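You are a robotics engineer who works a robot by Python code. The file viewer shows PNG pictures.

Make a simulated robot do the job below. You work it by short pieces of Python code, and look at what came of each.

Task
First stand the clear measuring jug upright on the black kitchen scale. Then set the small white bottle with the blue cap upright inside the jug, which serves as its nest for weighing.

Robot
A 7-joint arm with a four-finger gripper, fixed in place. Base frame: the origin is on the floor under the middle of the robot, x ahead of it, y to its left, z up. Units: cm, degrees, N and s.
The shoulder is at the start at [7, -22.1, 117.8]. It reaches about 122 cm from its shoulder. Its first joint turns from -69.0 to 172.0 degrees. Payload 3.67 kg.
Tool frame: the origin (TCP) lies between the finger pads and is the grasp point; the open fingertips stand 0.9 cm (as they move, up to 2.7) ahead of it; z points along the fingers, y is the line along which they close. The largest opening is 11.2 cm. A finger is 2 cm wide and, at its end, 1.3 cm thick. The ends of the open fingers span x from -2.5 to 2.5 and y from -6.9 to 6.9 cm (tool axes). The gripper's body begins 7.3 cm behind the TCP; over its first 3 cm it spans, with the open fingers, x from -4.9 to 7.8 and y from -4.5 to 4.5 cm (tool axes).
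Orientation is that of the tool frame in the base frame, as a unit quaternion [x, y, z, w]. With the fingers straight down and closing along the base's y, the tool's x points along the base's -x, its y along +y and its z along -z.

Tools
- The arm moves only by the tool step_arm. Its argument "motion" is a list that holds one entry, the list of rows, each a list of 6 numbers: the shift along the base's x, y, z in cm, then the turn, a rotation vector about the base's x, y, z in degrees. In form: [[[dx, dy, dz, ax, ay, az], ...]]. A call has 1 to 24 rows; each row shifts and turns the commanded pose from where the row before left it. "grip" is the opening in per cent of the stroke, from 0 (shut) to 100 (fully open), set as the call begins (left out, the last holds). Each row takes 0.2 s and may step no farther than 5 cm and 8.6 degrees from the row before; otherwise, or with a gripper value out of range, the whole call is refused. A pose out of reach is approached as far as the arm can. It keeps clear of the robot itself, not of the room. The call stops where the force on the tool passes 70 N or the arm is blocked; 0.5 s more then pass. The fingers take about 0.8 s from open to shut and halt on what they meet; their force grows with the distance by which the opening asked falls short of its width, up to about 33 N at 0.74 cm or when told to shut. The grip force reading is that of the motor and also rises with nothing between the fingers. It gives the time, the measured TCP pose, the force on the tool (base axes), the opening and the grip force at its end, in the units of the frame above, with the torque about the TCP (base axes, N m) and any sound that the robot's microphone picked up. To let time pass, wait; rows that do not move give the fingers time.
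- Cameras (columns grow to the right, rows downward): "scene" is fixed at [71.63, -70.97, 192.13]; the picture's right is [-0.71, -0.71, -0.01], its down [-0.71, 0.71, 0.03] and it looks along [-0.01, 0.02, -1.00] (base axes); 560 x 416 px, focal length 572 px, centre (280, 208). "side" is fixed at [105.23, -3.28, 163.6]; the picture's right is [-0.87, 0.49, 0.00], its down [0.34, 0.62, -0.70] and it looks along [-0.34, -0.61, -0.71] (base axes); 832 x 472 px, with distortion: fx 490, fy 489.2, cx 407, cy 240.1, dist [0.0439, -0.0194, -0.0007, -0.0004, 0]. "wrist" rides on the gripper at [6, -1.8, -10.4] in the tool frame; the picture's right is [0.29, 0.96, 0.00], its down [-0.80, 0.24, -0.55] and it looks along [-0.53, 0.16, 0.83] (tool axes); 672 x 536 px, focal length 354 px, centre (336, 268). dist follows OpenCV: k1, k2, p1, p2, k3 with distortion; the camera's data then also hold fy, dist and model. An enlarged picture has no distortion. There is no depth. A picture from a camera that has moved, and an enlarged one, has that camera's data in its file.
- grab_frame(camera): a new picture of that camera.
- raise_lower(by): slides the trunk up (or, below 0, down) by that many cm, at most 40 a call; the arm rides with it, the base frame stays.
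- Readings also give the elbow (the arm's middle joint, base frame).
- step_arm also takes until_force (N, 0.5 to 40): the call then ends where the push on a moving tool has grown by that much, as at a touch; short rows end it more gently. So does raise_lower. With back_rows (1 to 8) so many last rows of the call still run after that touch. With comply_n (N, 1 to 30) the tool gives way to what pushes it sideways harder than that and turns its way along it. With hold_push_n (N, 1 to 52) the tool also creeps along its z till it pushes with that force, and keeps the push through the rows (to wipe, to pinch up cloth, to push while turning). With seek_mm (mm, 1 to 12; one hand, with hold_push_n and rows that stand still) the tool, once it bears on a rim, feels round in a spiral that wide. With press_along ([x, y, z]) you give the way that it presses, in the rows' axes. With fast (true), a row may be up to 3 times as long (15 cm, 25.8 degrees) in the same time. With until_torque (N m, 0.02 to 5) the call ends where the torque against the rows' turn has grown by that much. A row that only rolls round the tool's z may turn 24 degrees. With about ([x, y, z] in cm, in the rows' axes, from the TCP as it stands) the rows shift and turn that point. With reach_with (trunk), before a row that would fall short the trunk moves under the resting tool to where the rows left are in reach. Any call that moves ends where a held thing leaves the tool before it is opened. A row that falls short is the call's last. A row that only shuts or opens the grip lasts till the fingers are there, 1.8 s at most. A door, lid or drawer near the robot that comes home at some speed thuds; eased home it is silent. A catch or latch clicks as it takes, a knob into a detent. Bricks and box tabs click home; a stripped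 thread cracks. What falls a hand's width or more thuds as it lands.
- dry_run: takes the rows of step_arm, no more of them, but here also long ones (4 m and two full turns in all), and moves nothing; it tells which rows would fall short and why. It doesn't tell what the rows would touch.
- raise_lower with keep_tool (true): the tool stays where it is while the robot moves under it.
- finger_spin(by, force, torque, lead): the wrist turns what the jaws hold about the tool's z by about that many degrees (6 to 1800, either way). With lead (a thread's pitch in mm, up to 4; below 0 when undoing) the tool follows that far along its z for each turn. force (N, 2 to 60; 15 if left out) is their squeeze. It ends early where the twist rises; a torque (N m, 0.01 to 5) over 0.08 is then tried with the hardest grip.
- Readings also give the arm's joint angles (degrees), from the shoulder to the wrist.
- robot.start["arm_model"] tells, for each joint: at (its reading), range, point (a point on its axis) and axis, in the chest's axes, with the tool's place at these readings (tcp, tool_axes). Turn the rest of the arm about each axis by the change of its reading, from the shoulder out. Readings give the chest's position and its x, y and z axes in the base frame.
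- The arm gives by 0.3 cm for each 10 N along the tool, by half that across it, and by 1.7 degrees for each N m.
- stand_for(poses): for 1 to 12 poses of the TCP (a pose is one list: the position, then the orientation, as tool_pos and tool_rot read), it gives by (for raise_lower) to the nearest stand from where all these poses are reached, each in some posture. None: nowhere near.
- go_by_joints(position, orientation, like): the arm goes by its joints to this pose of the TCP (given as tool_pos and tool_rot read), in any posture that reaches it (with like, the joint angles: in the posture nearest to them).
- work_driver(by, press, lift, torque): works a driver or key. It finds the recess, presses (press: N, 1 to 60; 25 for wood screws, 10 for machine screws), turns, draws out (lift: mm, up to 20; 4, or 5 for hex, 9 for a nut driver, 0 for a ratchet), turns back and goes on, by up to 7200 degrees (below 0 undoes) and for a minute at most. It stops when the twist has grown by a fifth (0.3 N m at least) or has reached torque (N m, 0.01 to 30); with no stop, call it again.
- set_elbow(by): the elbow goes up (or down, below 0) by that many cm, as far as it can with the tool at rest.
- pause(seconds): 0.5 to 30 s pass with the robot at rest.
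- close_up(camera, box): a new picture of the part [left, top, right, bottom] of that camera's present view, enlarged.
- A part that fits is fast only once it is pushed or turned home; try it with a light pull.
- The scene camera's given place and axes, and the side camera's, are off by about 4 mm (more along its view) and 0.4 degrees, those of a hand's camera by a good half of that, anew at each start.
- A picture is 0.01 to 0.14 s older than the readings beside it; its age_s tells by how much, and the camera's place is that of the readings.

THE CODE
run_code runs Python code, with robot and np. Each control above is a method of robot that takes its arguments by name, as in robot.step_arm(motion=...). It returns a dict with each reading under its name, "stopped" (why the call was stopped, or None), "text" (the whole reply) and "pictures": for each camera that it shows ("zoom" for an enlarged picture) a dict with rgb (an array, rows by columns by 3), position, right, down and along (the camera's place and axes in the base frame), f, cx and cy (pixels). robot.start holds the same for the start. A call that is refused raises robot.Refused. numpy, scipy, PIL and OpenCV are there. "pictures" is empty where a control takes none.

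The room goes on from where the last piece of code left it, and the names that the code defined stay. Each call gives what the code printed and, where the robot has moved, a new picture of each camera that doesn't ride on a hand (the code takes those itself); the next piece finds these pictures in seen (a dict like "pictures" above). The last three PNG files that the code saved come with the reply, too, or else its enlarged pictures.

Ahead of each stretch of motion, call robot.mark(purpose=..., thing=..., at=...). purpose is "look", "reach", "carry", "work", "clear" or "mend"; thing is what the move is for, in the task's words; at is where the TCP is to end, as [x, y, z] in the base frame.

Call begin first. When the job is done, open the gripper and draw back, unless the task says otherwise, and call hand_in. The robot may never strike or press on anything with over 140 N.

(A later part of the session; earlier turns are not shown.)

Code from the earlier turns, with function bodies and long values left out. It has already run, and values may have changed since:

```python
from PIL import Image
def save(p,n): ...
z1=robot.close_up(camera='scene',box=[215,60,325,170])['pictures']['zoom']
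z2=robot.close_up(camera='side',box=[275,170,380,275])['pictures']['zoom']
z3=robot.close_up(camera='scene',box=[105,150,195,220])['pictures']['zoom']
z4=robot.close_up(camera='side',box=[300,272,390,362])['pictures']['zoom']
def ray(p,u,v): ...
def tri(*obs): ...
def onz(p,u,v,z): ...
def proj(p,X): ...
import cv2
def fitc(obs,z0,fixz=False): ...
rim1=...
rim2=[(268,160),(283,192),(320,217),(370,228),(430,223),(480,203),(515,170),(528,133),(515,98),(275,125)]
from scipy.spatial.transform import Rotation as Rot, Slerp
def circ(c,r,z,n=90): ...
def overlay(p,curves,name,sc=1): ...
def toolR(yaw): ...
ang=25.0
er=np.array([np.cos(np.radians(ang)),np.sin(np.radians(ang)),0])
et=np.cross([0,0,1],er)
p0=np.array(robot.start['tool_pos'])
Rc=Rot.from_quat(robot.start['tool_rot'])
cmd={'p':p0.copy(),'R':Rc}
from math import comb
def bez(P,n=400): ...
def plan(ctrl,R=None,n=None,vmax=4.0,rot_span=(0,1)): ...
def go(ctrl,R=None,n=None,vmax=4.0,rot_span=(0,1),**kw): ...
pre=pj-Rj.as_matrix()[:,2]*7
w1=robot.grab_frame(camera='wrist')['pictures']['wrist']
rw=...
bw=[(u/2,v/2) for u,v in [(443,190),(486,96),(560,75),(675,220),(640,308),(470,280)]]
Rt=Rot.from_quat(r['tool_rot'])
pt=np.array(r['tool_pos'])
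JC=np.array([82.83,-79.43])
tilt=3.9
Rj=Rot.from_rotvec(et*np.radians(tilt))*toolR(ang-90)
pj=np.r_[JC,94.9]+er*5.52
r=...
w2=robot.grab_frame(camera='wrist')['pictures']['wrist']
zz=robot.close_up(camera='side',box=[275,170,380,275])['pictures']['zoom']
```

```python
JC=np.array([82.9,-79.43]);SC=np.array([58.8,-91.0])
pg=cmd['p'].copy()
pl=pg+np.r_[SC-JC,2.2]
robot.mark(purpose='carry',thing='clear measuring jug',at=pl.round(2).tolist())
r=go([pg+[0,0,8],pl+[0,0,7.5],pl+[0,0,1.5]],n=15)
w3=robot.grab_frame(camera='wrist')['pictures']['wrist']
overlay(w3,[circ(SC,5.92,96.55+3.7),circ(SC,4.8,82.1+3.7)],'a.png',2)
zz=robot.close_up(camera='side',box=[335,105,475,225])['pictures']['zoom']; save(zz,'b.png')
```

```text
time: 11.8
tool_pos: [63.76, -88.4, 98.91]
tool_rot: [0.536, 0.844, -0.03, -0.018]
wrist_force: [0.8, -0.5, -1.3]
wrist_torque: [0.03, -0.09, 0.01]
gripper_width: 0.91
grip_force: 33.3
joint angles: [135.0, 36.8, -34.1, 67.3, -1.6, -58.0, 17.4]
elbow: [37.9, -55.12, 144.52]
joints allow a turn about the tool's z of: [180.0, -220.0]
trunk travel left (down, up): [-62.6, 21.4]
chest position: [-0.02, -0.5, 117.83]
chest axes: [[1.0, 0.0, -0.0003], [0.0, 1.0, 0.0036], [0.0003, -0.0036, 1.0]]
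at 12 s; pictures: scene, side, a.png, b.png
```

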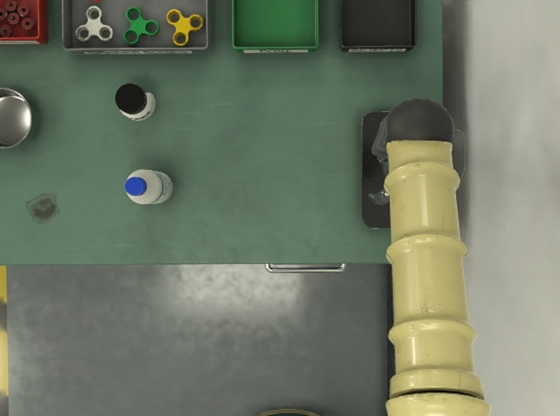

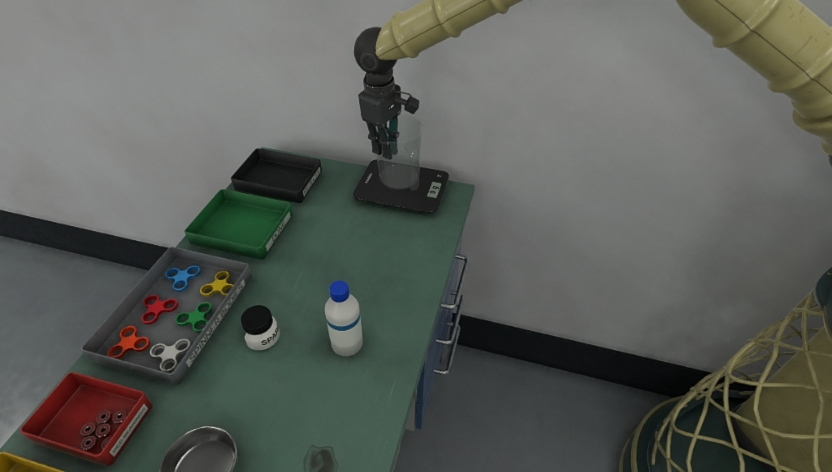

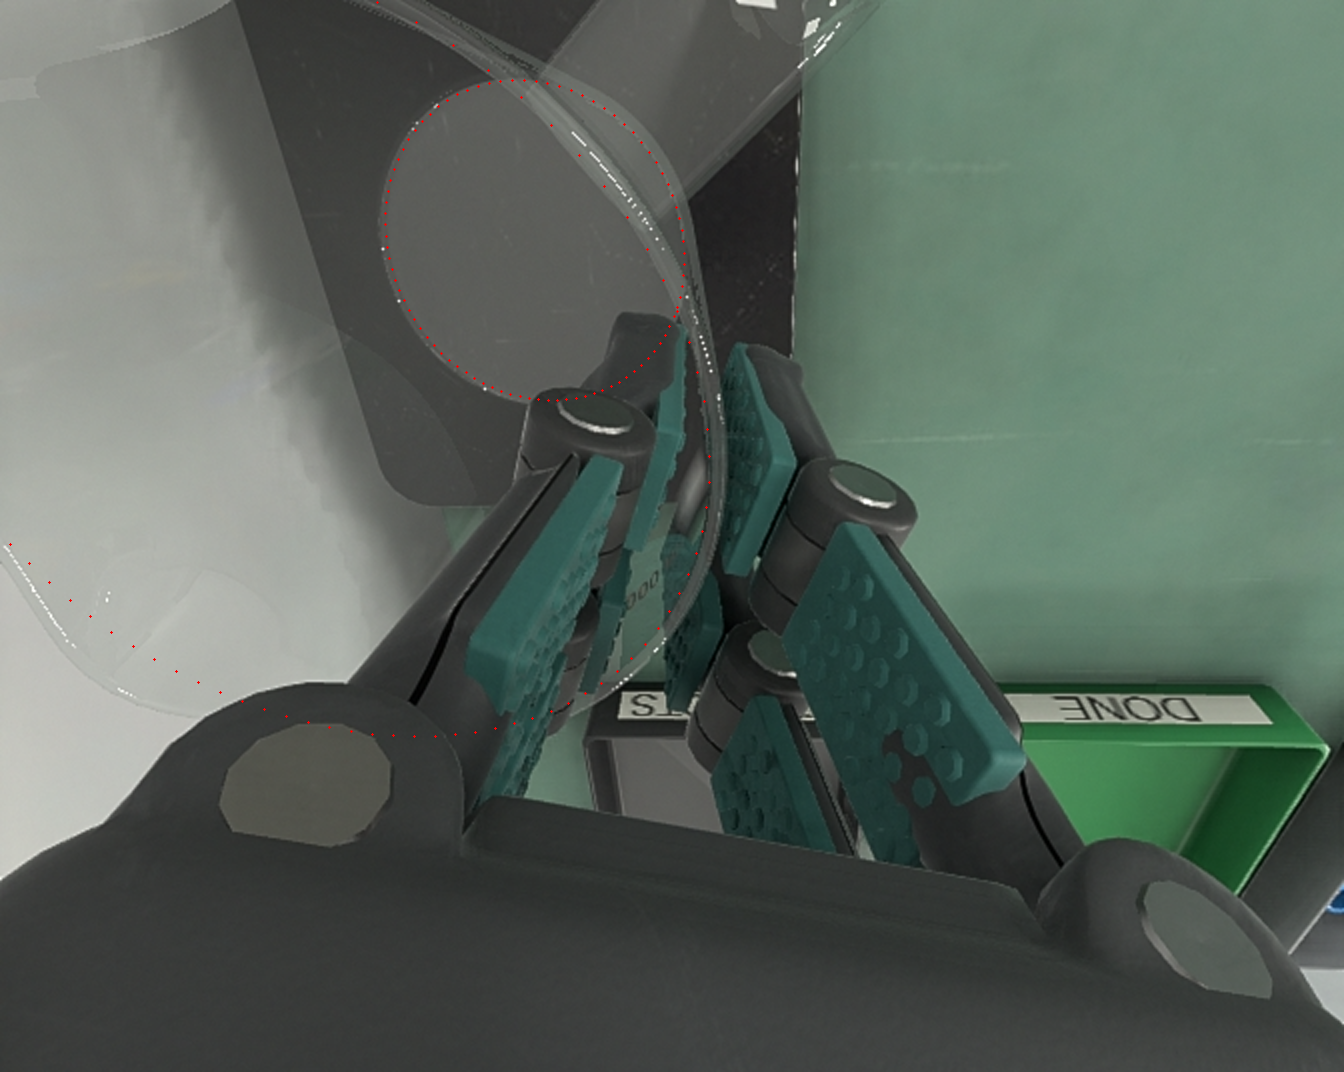

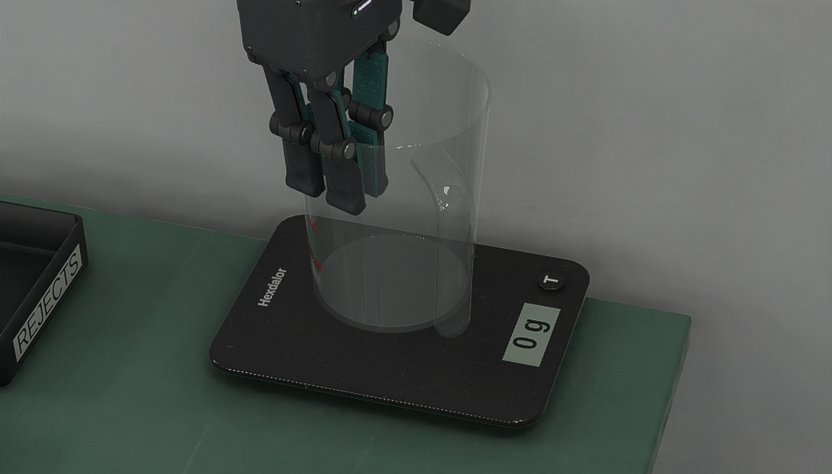

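```python
robot.mark(purpose='carry',thing='clear measuring jug',at=pl.round(2).tolist())
rows=[[0,0,-0.35,0,0,0]]*3+[[0,0,-0.15,0,0,0]]*10
r=robot.step_arm(motion=[rows],until_force=2.5);print(r['text'])
cmd['p']=np.array(r['tool_pos'])
zz=robot.close_up(camera='side',box=[335,105,475,225])['pictures']['zoom']; save(zz,'b.png')
```

```text
time: 14.5
tool_pos: [63.75, -88.52, 96.89]
tool_rot: [0.537, 0.843, -0.029, -0.017]
wrist_force: [0.0, 0.1, 0.9]
wrist_torque: [0.06, -0.06, -0.02]
gripper_width: 0.91
grip_force: 32.7
joint angles: [133.1, 37.9, -33.1, 66.7, -1.3, -57.0, 17.2]
elbow: [38.22, -55.43, 142.76]
joints allow a turn about the tool's z of: [180.0, -220.0]
trunk travel left (down, up): [-62.6, 21.4]
chest position: [-0.01, -0.05, 117.87]
chest axes: [[1.0, 0.0, -0.0003], [0.0, 1.0, 0.0009], [0.0003, -0.0009, 1.0]]
stopped in row 11: the force on the tool changed by as much as was asked; the commanded pose now lies on the row's line, as far along as the tool got
at 14 s; pictures: scene, side, b.png
```

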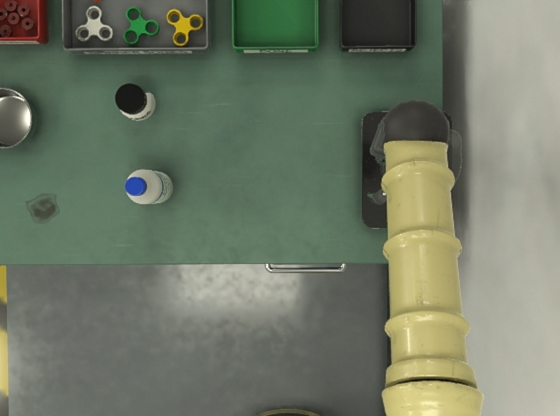

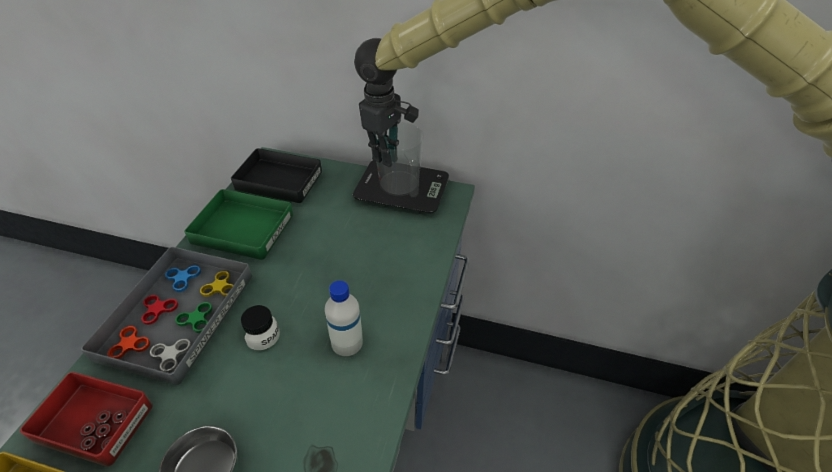

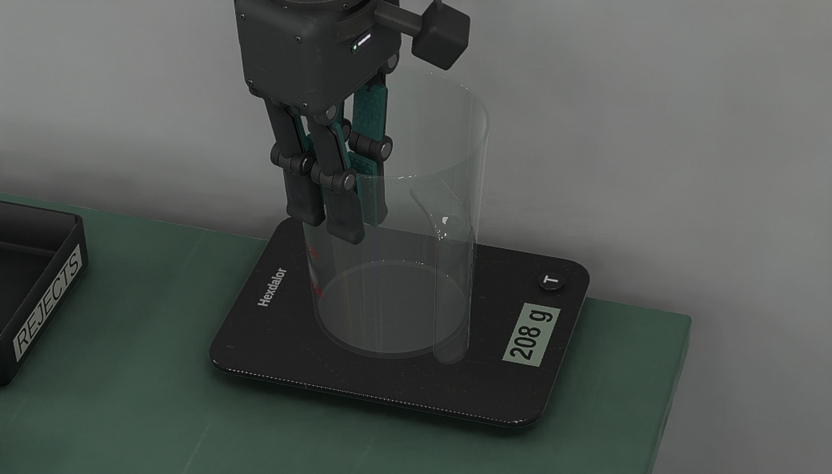

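```python
BC=np.array([89.85,-54.68]);Rb=toolR(-65)
p=cmd['p'].copy();preb=np.r_[BC,104.5]
ctrl=[p+[0.3,0.2,9],p+[0.6,0.3,13],preb+[-6,-8,5],preb+[0,0,4],preb]
rows,pts,_=plan(ctrl,Rb,rot_span=(0.15,0.9));print((pts[:6]-p).round(2))
robot.mark(purpose='clear',thing='clear measuring jug',at=p.round(2).tolist())
r=robot.step_arm(motion=[[[0]*6]],grip=50);print(r['text'])
robot.mark(purpose='reach',thing='small white bottle with the blue cap',at=[89.85,-54.68,99.3])
r=go(ctrl,Rb,rot_span=(0.15,0.9))
w4=robot.grab_frame(camera='wrist')['pictures']['wrist']
overlay(w4,[circ(BC,1.58,99.0),circ(BC,1.58,97.0),circ(BC,3.1,92.3)],'a.png',2)
z8=robot.close_up(camera='side',box=[335,105,475,225])['pictures']['zoom']; save(z8,'b.png')
z9=robot.close_up(camera='scene',box=[345,100,485,235])['pictures']['zoom']; save(z9,'c.png')
```

```text
[[0.   0.   0.  ]
 [0.02 0.02 0.71]
 [0.12 0.1  2.43]
 [0.56 0.6  5.08]
 [2.08 2.48 7.89]
 [4.34 5.37 9.6 ]]
time: 15.8
tool_pos: [63.78, -88.65, 96.57]
tool_rot: [0.537, 0.843, -0.028, -0.018]
wrist_force: [-0.9, -0.1, 0.2]
mean force: [0.2, -0.16, 0.16]
wrist_torque: [0.0, -0.01, 0.0]
gripper_width: 5.58
grip_force: 0.2
joint angles: [132.9, 38.1, -33.0, 66.5, -1.3, -57.1, 17.1]
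elbow: [38.06, -55.92, 142.81]
joints allow a turn about the tool's z of: [180.0, -220.0]
trunk travel left (down, up): [-62.6, 21.4]
chest position: [-0.02, -0.06, 117.87]
chest axes: [[1.0, 0.0, -0.0003], [0.0, 1.0, 0.001], [0.0003, -0.001, 1.0]]
time: 19.5
tool_pos: [89.79, -54.79, 104.29]
tool_rot: [0.539, 0.843, -0.001, -0.001]
wrist_force: [0.3, -0.4, 0.2]
wrist_torque: [-0.02, 0.0, 0.01]
gripper_width: 5.58
grip_force: 0.1
joint angles: [126.1, 13.2, -20.0, 62.3, 9.5, -63.6, 38.6]
elbow: [49.65, -35.26, 144.62]
joints allow a turn about the tool's z of: [150.0, -240.0]
trunk travel left (down, up): [-62.6, 21.4]
chest position: [0.0, -0.02, 117.87]
chest axes: [[1.0, 0.0001, -0.0004], [-0.0001, 1.0, 0.0007], [0.0004, -0.0007, 1.0]]
at 19 s; pictures: scene, side, a.png, b.png, c.png
```

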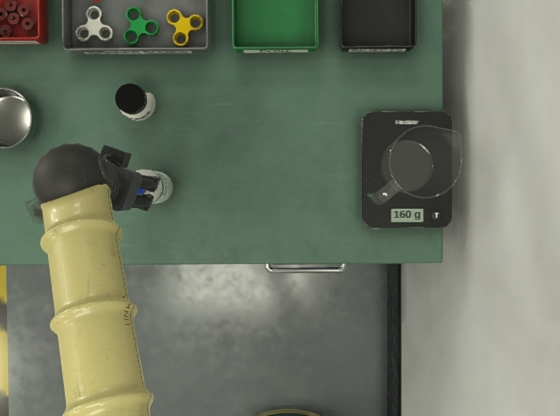

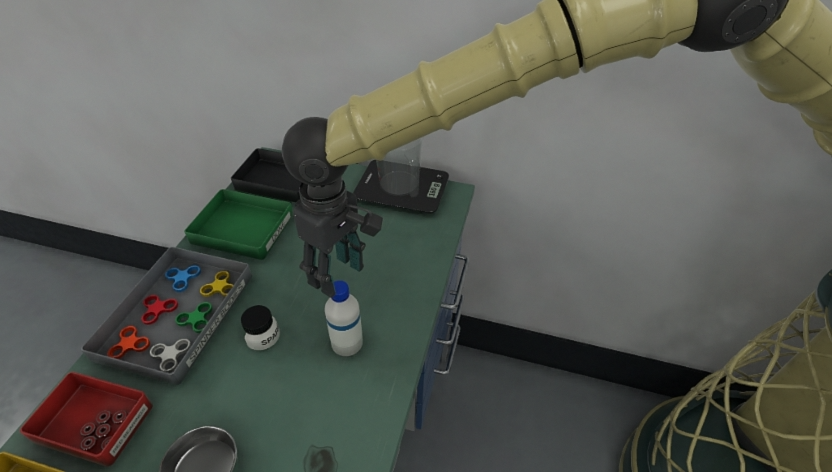

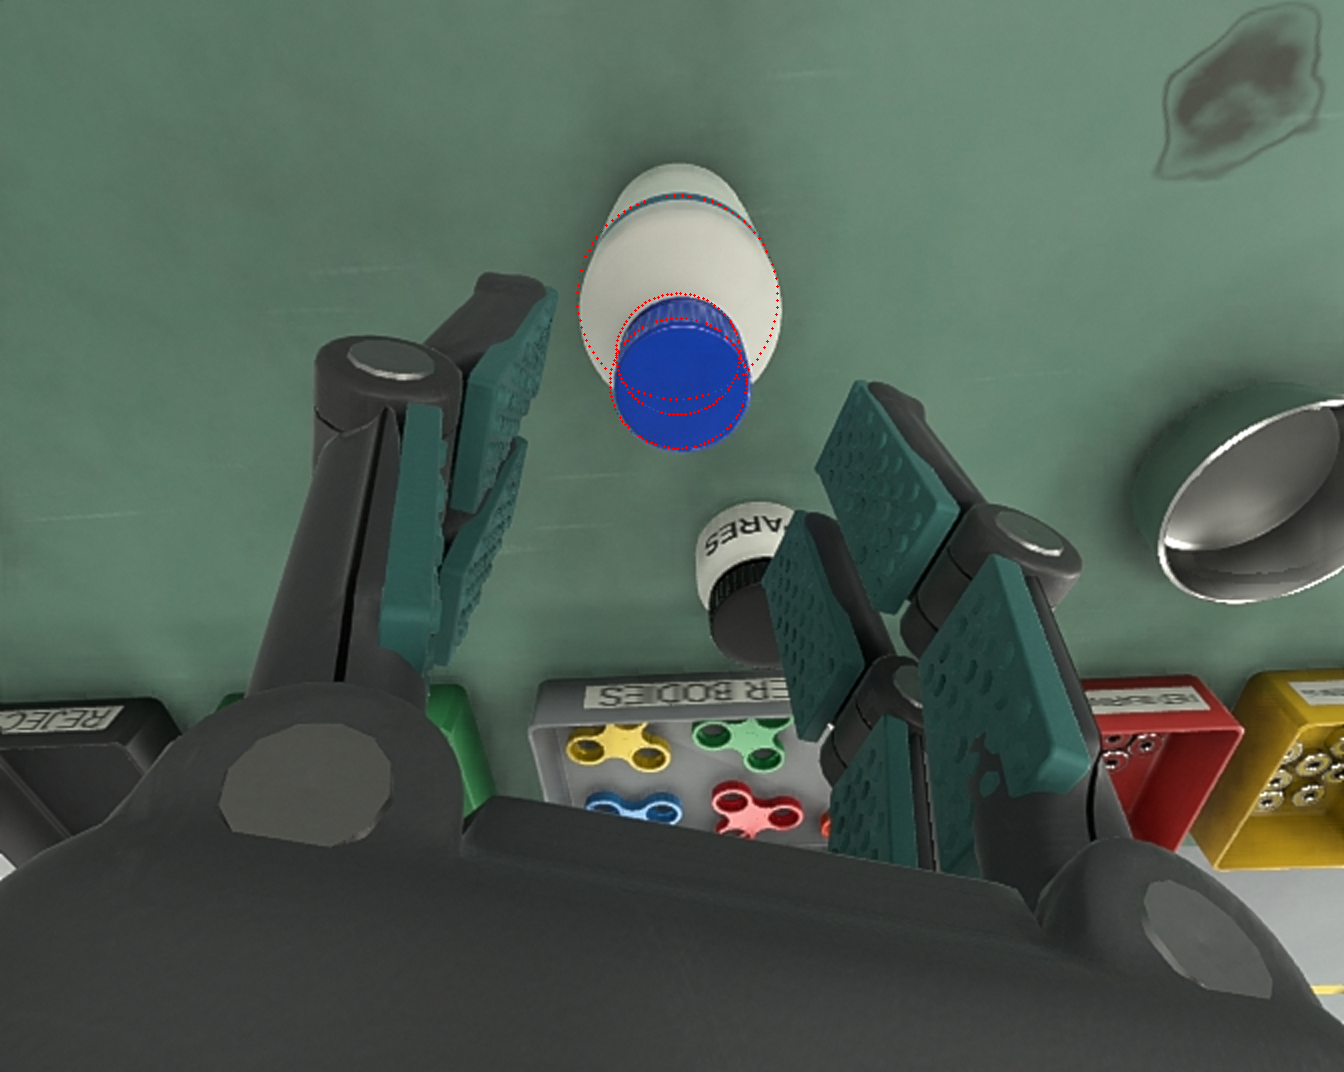

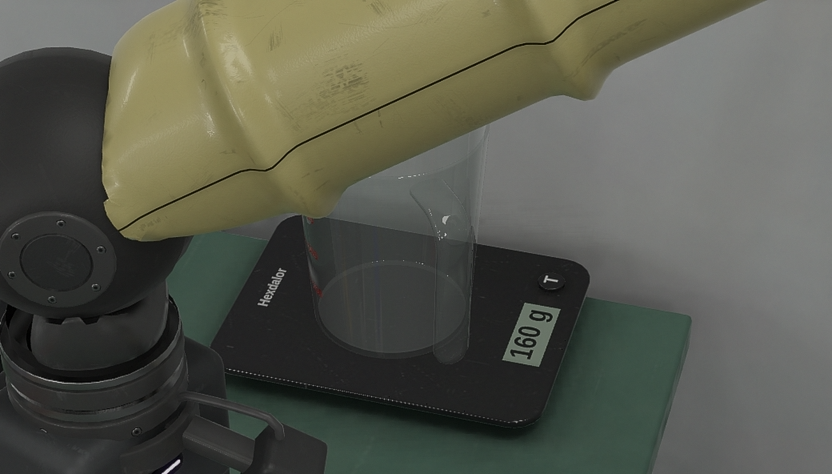

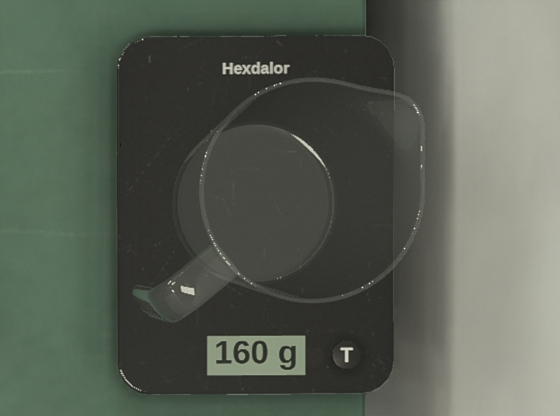

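```python
print(tri((w4,682/2,388/2),(z3,188,214),(z4,383,83)), onz(w4,682/2,388/2,98.9).round(2),onz(w4,682/2,388/2,99.1).round(2))
print(fitc([(z9,[(201,190),(217,131),(258,92),(310,78),(213,240),(250,283),(310,302),(362,291),(405,250)])],98.6,True))
print(fitc([(z9,[(178,203),(255,124),(333,203),(255,281),(310,147)])],84.1,True))
```

```text
(array([ 89.76, -54.64,  99.13]), [0.15, 0.23, 0.1]) [ 89.98 -54.68  98.9 ] [ 89.92 -54.62  99.1 ]
(array([ 58.8 , -91.01,   5.92,  98.6 ]), array([-0.02,  0.03,  0.02, -0.01, -0.04, -0.  ,  0.02,  0.06, -0.06,
        0.  ]))
(array([ 58.72, -91.1 ,   4.76,  84.1 ]), array([-0.03,  0.04, -0.02,  0.03, -0.02,  0.  ]))
at 19 s; pictures: none, as the robot has not moved
```

```python
cmd['p']=np.array(r['tool_pos'])
pb=np.array([89.93,-54.65,99.4])
robot.mark(purpose='reach',thing='small white bottle with the blue cap',at=pb.tolist())
r=go([pb],Rb,n=6)
if not r['stopped']:
    r=robot.step_arm(motion=[[[0]*6]],grip=18);print(r['text'])
w5=robot.grab_frame(camera='wrist')['pictures']['wrist'];save(w5,'a.png')
zz=robot.close_up(camera='side',box=[290,255,400,365])['pictures']['zoom']; save(zz,'b.png')
```

```text
time: 21.0
tool_pos: [89.83, -54.68, 99.39]
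tool_rot: [0.539, 0.843, -0.001, -0.001]
wrist_force: [0.4, -0.9, 0.1]
wrist_torque: [0.0, -0.03, 0.01]
gripper_width: 5.58
grip_force: 0.1
joint angles: [123.3, 13.7, -19.1, 63.1, 9.9, -60.0, 38.4]
elbow: [50.87, -35.57, 142.76]
joints allow a turn about the tool's z of: [150.0, -240.0]
trunk travel left (down, up): [-62.6, 21.4]
chest position: [-0.02, -0.01, 117.87]
chest axes: [[1.0, 0.0, -0.0003], [0.0, 1.0, 0.0006], [0.0003, -0.0006, 1.0]]
time: 21.8
tool_pos: [89.96, -54.62, 99.37]
tool_rot: [0.539, 0.843, -0.001, -0.001]
wrist_force: [-0.1, -1.0, 1.5]
mean force: [-0.02, -0.1, 0.66]
wrist_torque: [-0.06, 0.07, 0.03]
gripper_width: 3.06
grip_force: 29.5
joint angles: [123.3, 13.6, -19.2, 62.9, 9.9, -60.2, 38.4]
elbow: [50.7, -35.82, 142.69]
joints allow a turn about the tool's z of: [150.0, -240.0]
trunk travel left (down, up): [-62.6, 21.4]
chest position: [-0.02, -0.09, 117.81]
chest axes: [[1.0, 0.0, -0.0002], [0.0, 1.0, 0.0005], [0.0002, -0.0005, 1.0]]
at 22 s; pictures: scene, side, a.png, b.png
```

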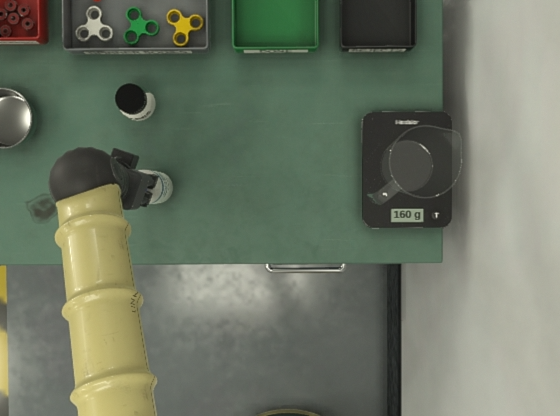

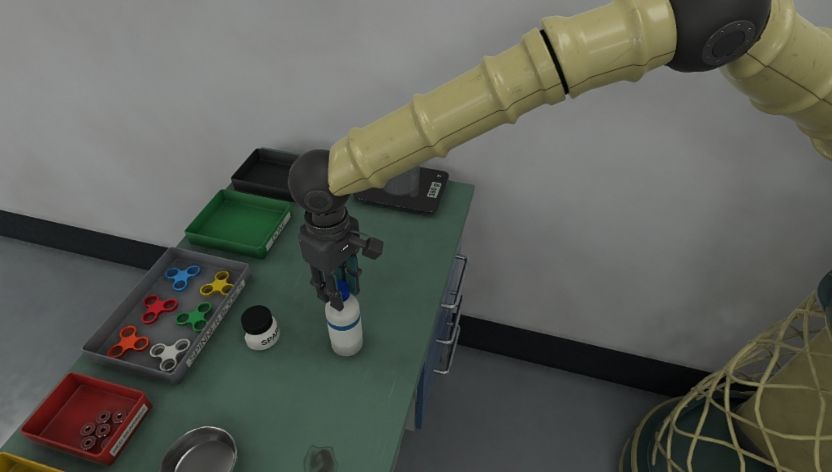

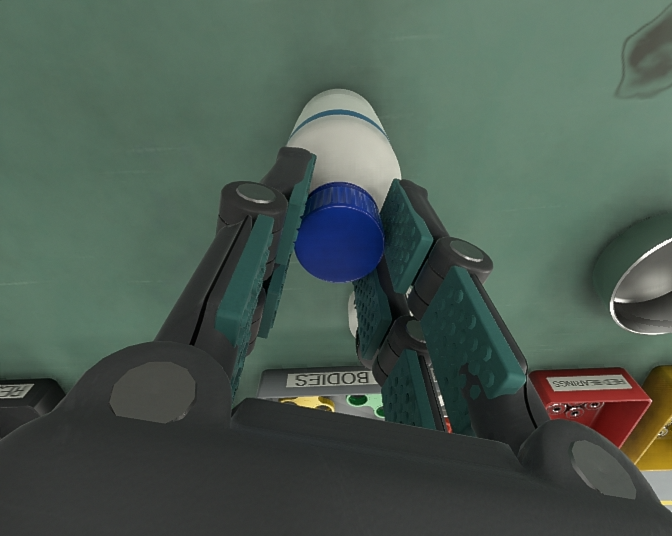

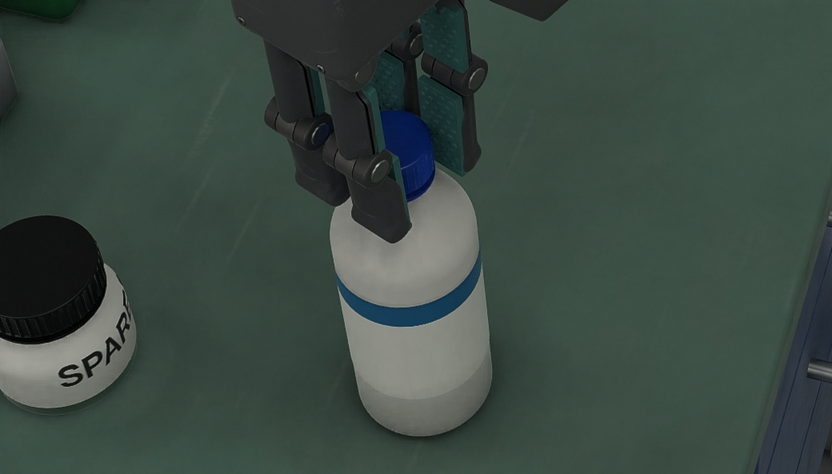

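```python
J2=np.array([58.82,-91.1]);p=cmd['p'].copy();over=np.r_[J2,119.0]
ctrl=[p+[0,0,16],over+[11,13,4],over+[0,0,4],over]
rows,pts,_=plan(ctrl,Rb,n=22)
d=np.linalg.norm(pts[:,:2]-J2,axis=1);print(np.c_[d,pts[:,2]-17.6].round(1).tolist())
dr=robot.dry_run(motion=[rows+[[0,0,-18,0,0,0]]]);print(dr['text'])
assert 'every row is in reach' in dr['text'] and (pts[d<15,2]-17.6>101).all()
robot.mark(purpose='carry',thing='small white bottle with the blue cap',at=[58.82,-91.1,101.6])
r=go(ctrl,Rb,n=22)
w6=robot.grab_frame(camera='wrist')['pictures']['wrist']
overlay(w6,[circ(J2,5.92,98.5),circ(J2,4.8,84.0)],'a.png',2)
zz=robot.close_up(camera='side',box=[320,50,480,220])['pictures']['zoom']; save(zz,'b.png')
```

```text
[[47.9, 81.8], [47.9, 82.4], [47.8, 83.7], [47.2, 85.7], [45.9, 88.3], [43.9, 90.7], [41.6, 92.9], [39.0, 94.7], [36.3, 96.3], [33.5, 97.7], [30.6, 98.9], [27.6, 100.0], [24.6, 100.9], [21.6, 101.7], [18.5, 102.4], [15.4, 103.0], [12.3, 103.4], [9.2, 103.6], [6.0, 103.7], [3.1, 103.4], [1.1, 102.8], [0.1, 101.9], [0.0, 101.4]]
every row is in reach
time: 23.5
tool_pos: [86.27, -58.97, 109.89]
tool_rot: [0.539, 0.843, 0.0, -0.001]
wrist_force: [1.4, -0.8, 0.2]
wrist_torque: [0.02, 0.01, 0.0]
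gripper_width: 1.97
grip_force: 0.1
joint angles: [131.8, 15.3, -22.4, 64.6, 7.6, -66.0, 35.9]
elbow: [46.29, -37.2, 148.54]
joints allow a turn about the tool's z of: [160.0, -240.0]
trunk travel left (down, up): [-62.6, 21.4]
chest position: [0.1, -0.09, 117.72]
chest axes: [[1.0, 0.0002, -0.0008], [-0.0002, 1.0, 0.0006], [0.0008, -0.0006, 1.0]]
stopped in row 6: the held thing left the tool; the commanded pose is now the measured one
at 24 s; pictures: scene, side, a.png, b.png
```

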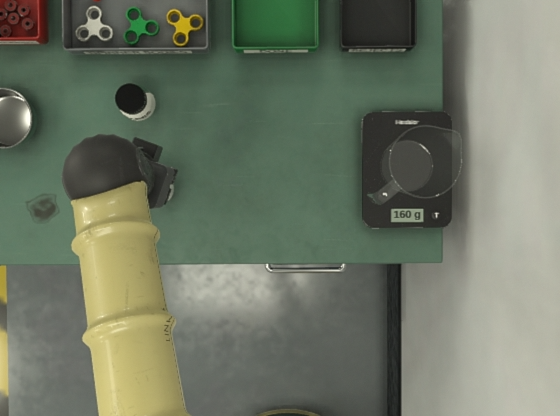

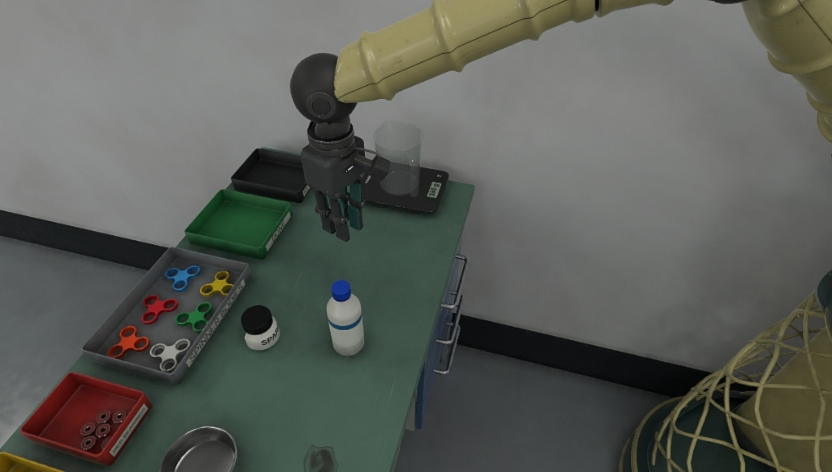

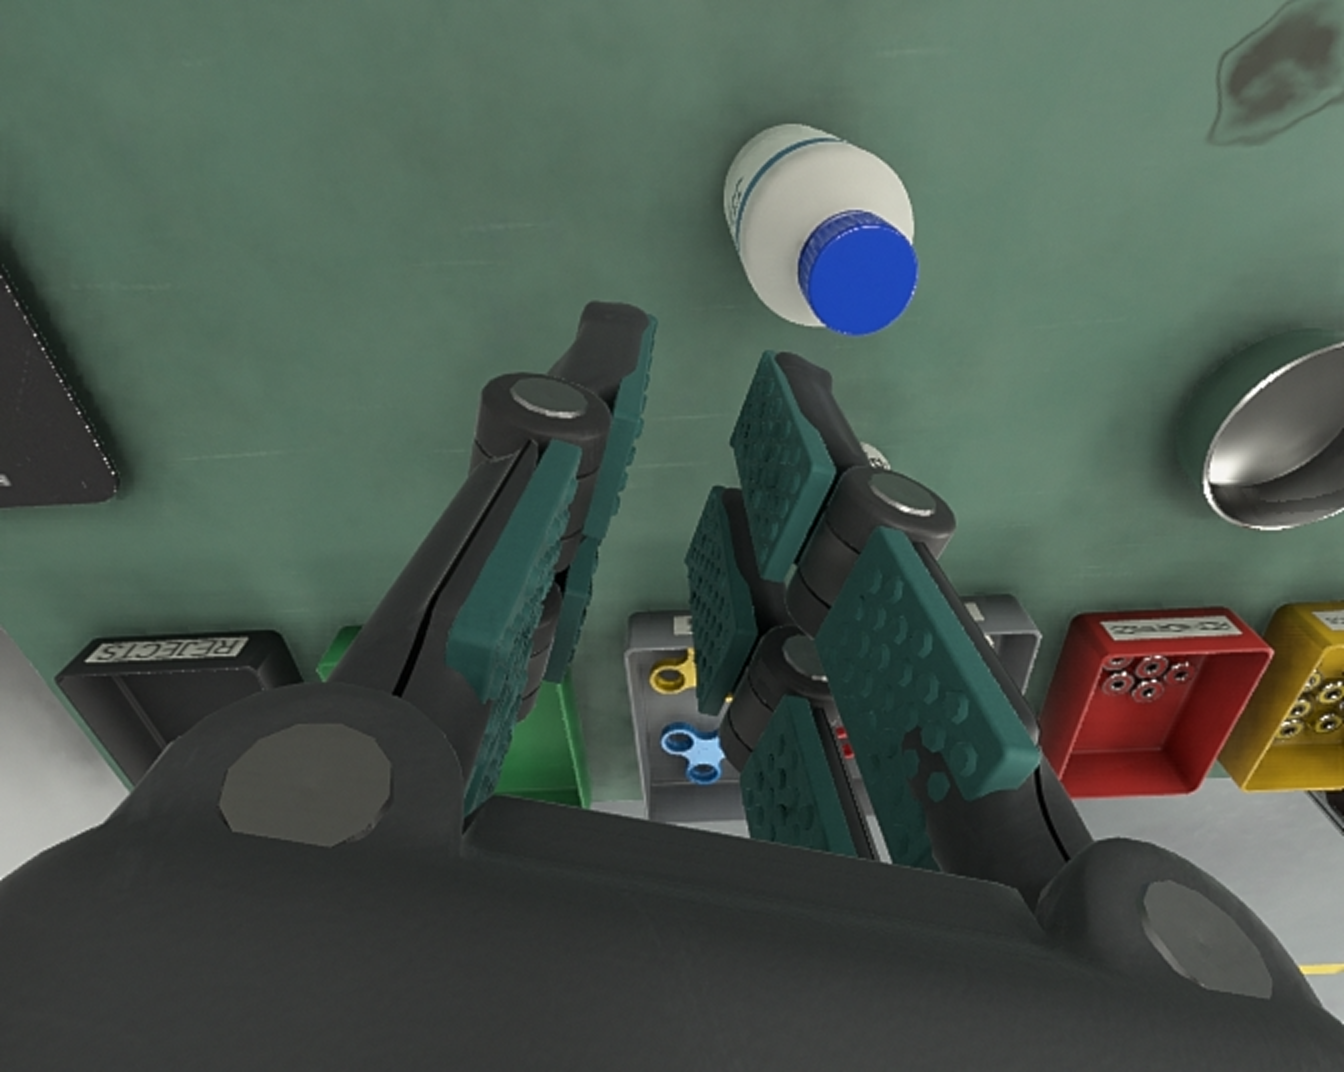

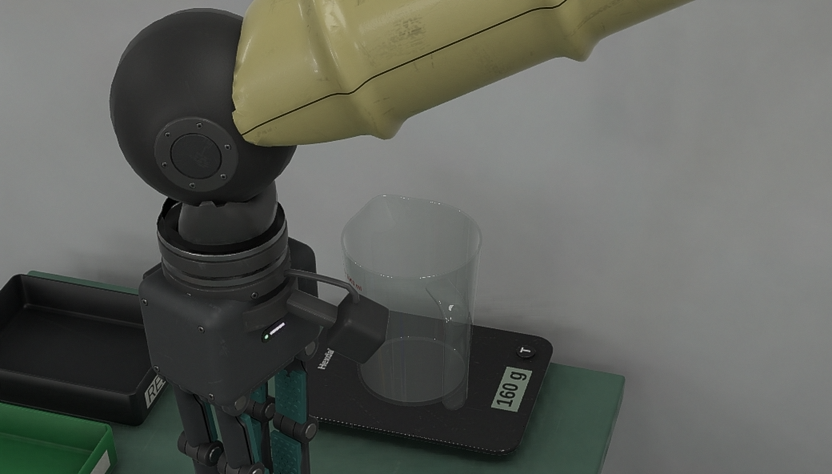

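```python
z10=robot.close_up(camera='side',box=[300,272,390,362])['pictures']['zoom']; save(z10,'a.png')
z11=robot.close_up(camera='wrist',box=[340,50,480,180])['pictures']['zoom']; save(z11,'b.png')
print(onz(w6,861/2,280/2,99.0).round(2))
Rt=Rot.from_quat([0.539,0.843,-0.001,-0.001]);pt=np.array([89.96,-54.62,99.37])
def seg(a,b,n=25): return np.linspace(a,b,n)
cs=[]
for y in (1.53,-1.53):
    for x0,x1 in ((0.5,2.4),(-2.4,-0.5)):
        q=[[x0,y,2.4],[x1,y,2.4],[x1,y,-2.15],[x0,y,-2.15],[x0,y,2.4]]
        for a,b in zip(q,q[1:]): cs.append(Rt.apply(seg(a,b))+pt)
cs+= [circ((89.96,-54.62),1.58,98.95),circ((89.96,-54.62),1.58,97.0)]
overlay(w5,cs,'c.png',4)
Image.open('c.png').crop((800,300,2000,1500)).save('c.png')
```

```text
[ 89.51 -54.65  99.  ]
at 24 s; pictures: a.png, b.png, c.png
```

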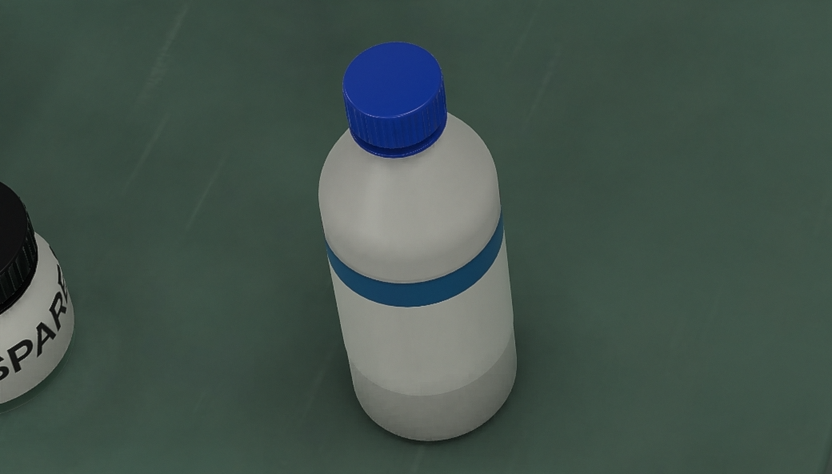

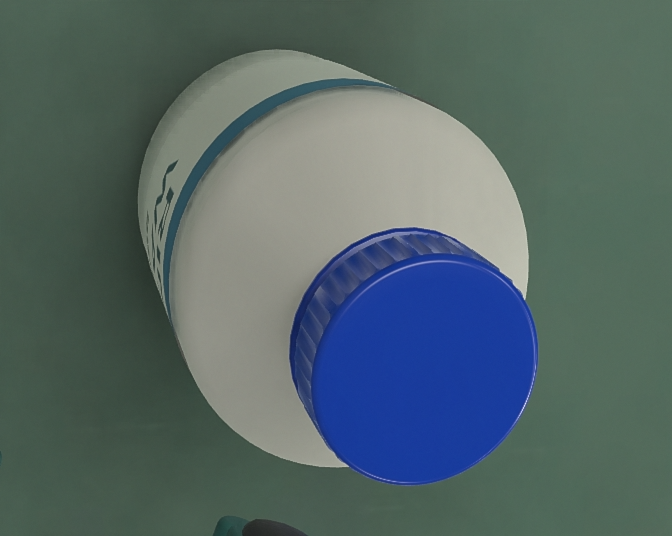

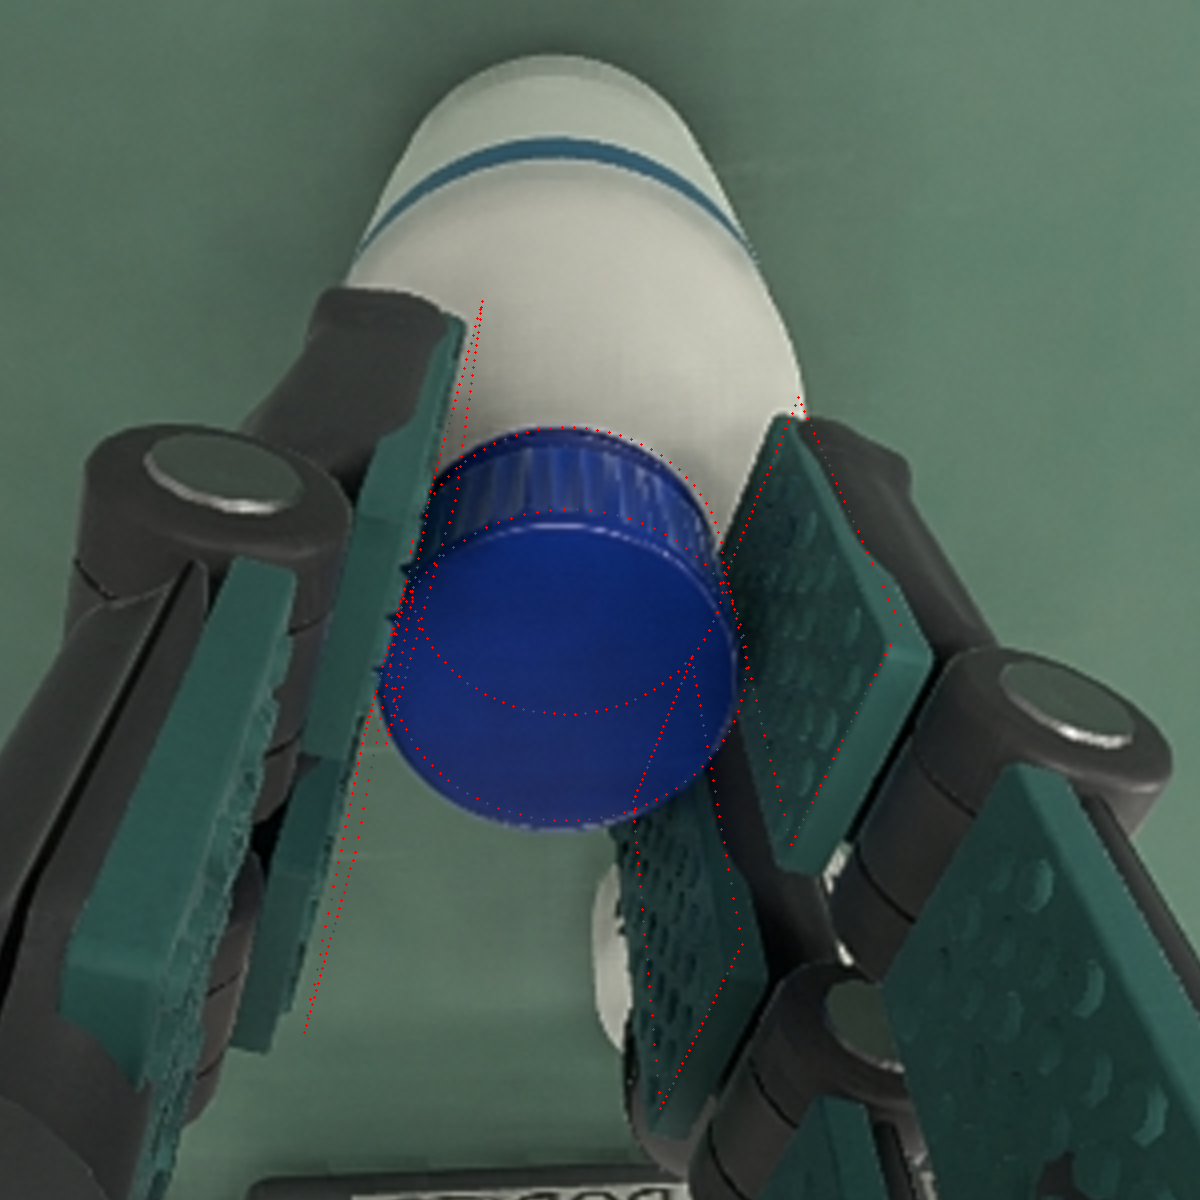

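```python
pb=np.array([89.56,-54.63,99.55]);p=cmd['p'].copy()
robot.mark(purpose='mend',thing='small white bottle with the blue cap',at=pb.tolist())
r=go([pb+[0,0,9],pb+[0,0,7],pb],Rb,n=11,grip=50)
if not r['stopped']:
    r=robot.step_arm(motion=[[[0]*6]*5],grip=0);print(r['text'])
    w7=robot.grab_frame(camera='wrist')['pictures']['wrist']
    r=go([pb+[0,0,1.0]],Rb,n=6)
    w8=robot.grab_frame(camera='wrist')['pictures']['wrist']
    r=robot.pause(seconds=1);print(r['text'])
    w9=robot.grab_frame(camera='wrist')['pictures']['wrist']
def capstat(w):
    a=w['rgb'].astype(int);m=(a[...,2]>a[...,1]+35)&(a[...,2]>a[...,0]+45);m[:150]=0;m[330:]=0;m[:,:260]=0;m[:,420:]=0
    v,u=np.nonzero(m);return m.sum(),u.mean().round(2),v.mean().round(2)
for w in (w5,w7,w8,w9): print(capstat(w))
Image.fromarray(np.hstack([w['rgb'][60:380,200:500] for w in (w7,w8,w9)])).resize((1800,640),Image.BICUBIC).save('a.png')
zz=robot.close_up(camera='side',box=[290,255,400,365])['pictures']['zoom']; save(zz,'b.png')
```

```text
time: 26.2
tool_pos: [89.38, -54.77, 99.78]
tool_rot: [0.539, 0.843, 0.0, -0.001]
wrist_force: [-0.4, -0.3, 0.6]
wrist_torque: [-0.03, 0.03, -0.01]
gripper_width: 5.61
grip_force: 0.0
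joint angles: [123.9, 13.7, -19.1, 63.8, 9.7, -59.9, 38.3]
elbow: [50.56, -35.51, 143.22]
joints allow a turn about the tool's z of: [150.0, -240.0]
trunk travel left (down, up): [-62.6, 21.4]
chest position: [-0.05, -0.05, 117.8]
chest axes: [[1.0, 0.0, -0.0001], [0.0, 1.0, 0.0004], [0.0001, -0.0004, 1.0]]
time: 27.7
tool_pos: [89.44, -54.68, 99.69]
tool_rot: [0.538, 0.843, -0.001, 0.001]
wrist_force: [0.4, -0.4, 0.5]
mean force: [-0.18, 0.14, 0.16]
wrist_torque: [-0.03, 0.0, 0.0]
gripper_width: 3.01
grip_force: 33.1
joint angles: [124.1, 13.6, -19.2, 64.3, 9.7, -59.3, 38.3]
elbow: [50.54, -35.6, 143.11]
joints allow a turn about the tool's z of: [150.0, -240.0]
trunk travel left (down, up): [-62.6, 21.4]
chest position: [-0.03, -0.07, 117.8]
chest axes: [[1.0, 0.0, -0.0004], [0.0, 1.0, 0.0006], [0.0004, -0.0006, 1.0]]
time: 29.1
tool_pos: [89.47, -54.7, 100.64]
tool_rot: [0.538, 0.843, -0.001, 0.001]
wrist_force: [-0.9, 0.0, -1.9]
wrist_torque: [-0.03, 0.0, -0.01]
gripper_width: 3.01
grip_force: 32.5
joint angles: [124.7, 13.5, -19.3, 64.2, 9.6, -60.0, 38.4]
elbow: [50.48, -35.58, 143.77]
joints allow a turn about the tool's z of: [150.0, -240.0]
trunk travel left (down, up): [-62.6, 21.4]
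chest position: [-0.03, -0.08, 117.8]
chest axes: [[1.0, 0.0, -0.0003], [0.0, 1.0, 0.0007], [0.0003, -0.0007, 1.0]]
time: 30.1
tool_pos: [89.49, -54.7, 100.62]
tool_rot: [0.538, 0.843, -0.001, 0.001]
wrist_force: [-0.1, -0.1, -1.8]
mean force: [0.03, 0.22, -2.16]
wrist_torque: [-0.03, 0.0, 0.01]
gripper_width: 3.01
grip_force: 32.2
joint angles: [124.7, 13.5, -19.3, 64.2, 9.6, -60.0, 38.4]
elbow: [50.48, -35.58, 143.77]
trunk travel left (down, up): [-62.6, 21.4]
chest position: [-0.01, -0.08, 117.8]
chest axes: [[1.0, 0.0, -0.0005], [0.0, 1.0, 0.0007], [0.0005, -0.0007, 1.0]]
(np.int64(6476), np.float64(340.93), np.float64(235.43))
(np.int64(6424), np.float64(340.2), np.float64(233.99))
(np.int64(6368), np.float64(340.15), np.float64(234.12))
(np.int64(6311), np.float64(340.18), np.float64(234.2))
at 30 s; pictures: scene, side, a.png, b.png
```

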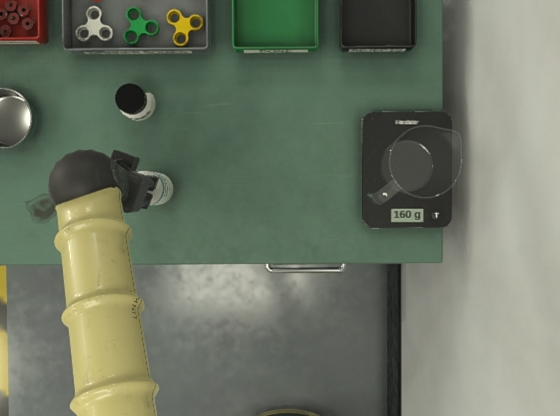

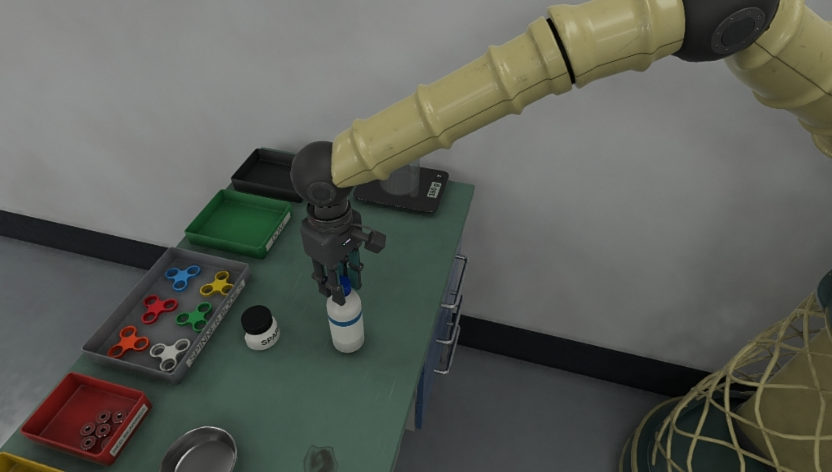

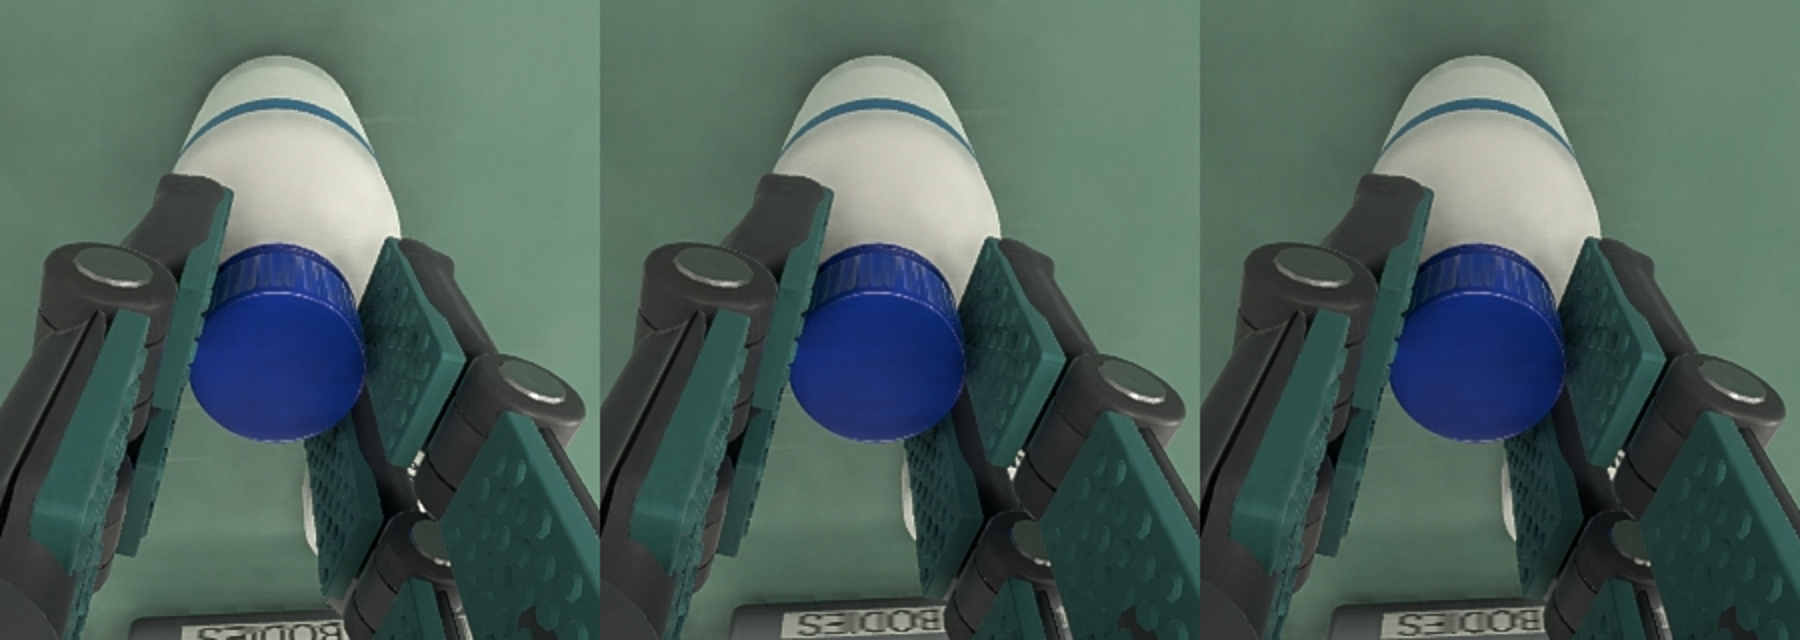

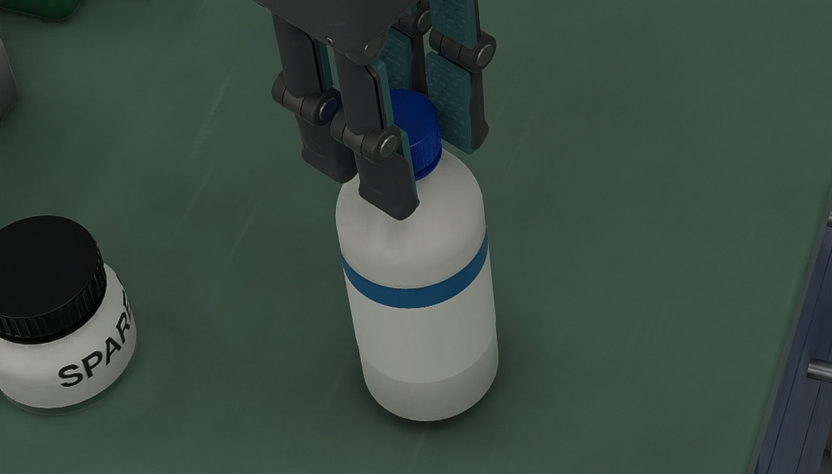

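```python
w10=robot.grab_frame(camera='wrist')['pictures']['wrist']
def reg(a,b):
    A=cv2.cvtColor(a['rgb'],cv2.COLOR_RGB2GRAY).astype(np.float32);B=cv2.cvtColor(b['rgb'],cv2.COLOR_RGB2GRAY).astype(np.float32)
    out=[]
    for (v0,v1,u0,u1) in ((170,215,320,360),(100,130,315,365)):
        M=np.eye(2,3,dtype=np.float32)
        _,M=cv2.findTransformECC(A[v0:v1,u0:u1],B[v0:v1,u0:u1],M,cv2.MOTION_TRANSLATION,(3,100,1e-6),None,3)
        out.append(M[:,2].round(2).tolist())
    return out
for w in (w5,w8,w9,w10): print(reg(w7,w))
pt=np.array(r['tool_pos']);e=Rb.apply([1.5,0,2.3])
print('px per mm of slip',np.diff(proj(w10,[pt+e,pt+e-[0,0,0.1]]),axis=0))
```

```text
[[1.3899999856948853, 0.029999999329447746], [0.17000000178813934, 0.18000000715255737]]
[[-0.0, -0.009999999776482582], [0.029999999329447746, 0.009999999776482582]]
[[-0.029999999329447746, 0.019999999552965164], [0.019999999552965164, 0.05999999865889549]]
[[-0.029999999329447746, 0.019999999552965164], [0.03999999910593033, 0.029999999329447746]]
px per mm of slip [[-0.09664326 -0.96918688]]
at 30 s; pictures: none, as the robot has not moved
```

```python
cmd['p']=np.array(r['tool_pos']);p=cmd['p'].copy();over=np.r_[J2,119.0]
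ctrl=[p+[0,0,15],over+[11,13,4],over+[0,0,4],over]
rows,pts,_=plan(ctrl,Rb,n=24)
d=np.linalg.norm(pts[:,:2]-J2,axis=1)
assert (pts[d<15,2]-18>100.9).all()
robot.mark(purpose='carry',thing='small white bottle with the blue cap',at=[58.82,-91.1,101.8])
r=go(ctrl,Rb,n=24)
w6=robot.grab_frame(camera='wrist')['pictures']['wrist']
overlay(w6,[circ(J2,5.92,98.5),circ(J2,4.8,84.0)],'a.png',2)
zz=robot.close_up(camera='side',box=[320,50,480,220])['pictures']['zoom']; save(zz,'b.png')
if not r['stopped']: print(reg(w7,w6))
```

```text
time: 36.1
tool_pos: [58.95, -90.65, 119.39]
tool_rot: [0.538, 0.843, -0.001, 0.001]
wrist_force: [0.3, 0.3, -1.9]
wrist_torque: [-0.02, -0.03, -0.02]
gripper_width: 3.01
grip_force: 32.5
joint angles: [151.9, 34.0, -41.3, 65.0, -4.0, -71.5, 15.0]
elbow: [28.97, -53.29, 153.24]
joints allow a turn about the tool's z of: [190.0, -210.0]
trunk travel left (down, up): [-62.6, 21.4]
chest position: [-0.04, -1.0, 118.04]
chest axes: [[1.0, 0.0, -0.0004], [0.0, 1.0, 0.0081], [0.0004, -0.0081, 1.0]]
[[0.0, 0.14000000059604645], [-0.05000000074505806, 0.07000000029802322]]
at 36 s; pictures: scene, side, a.png, b.png
```

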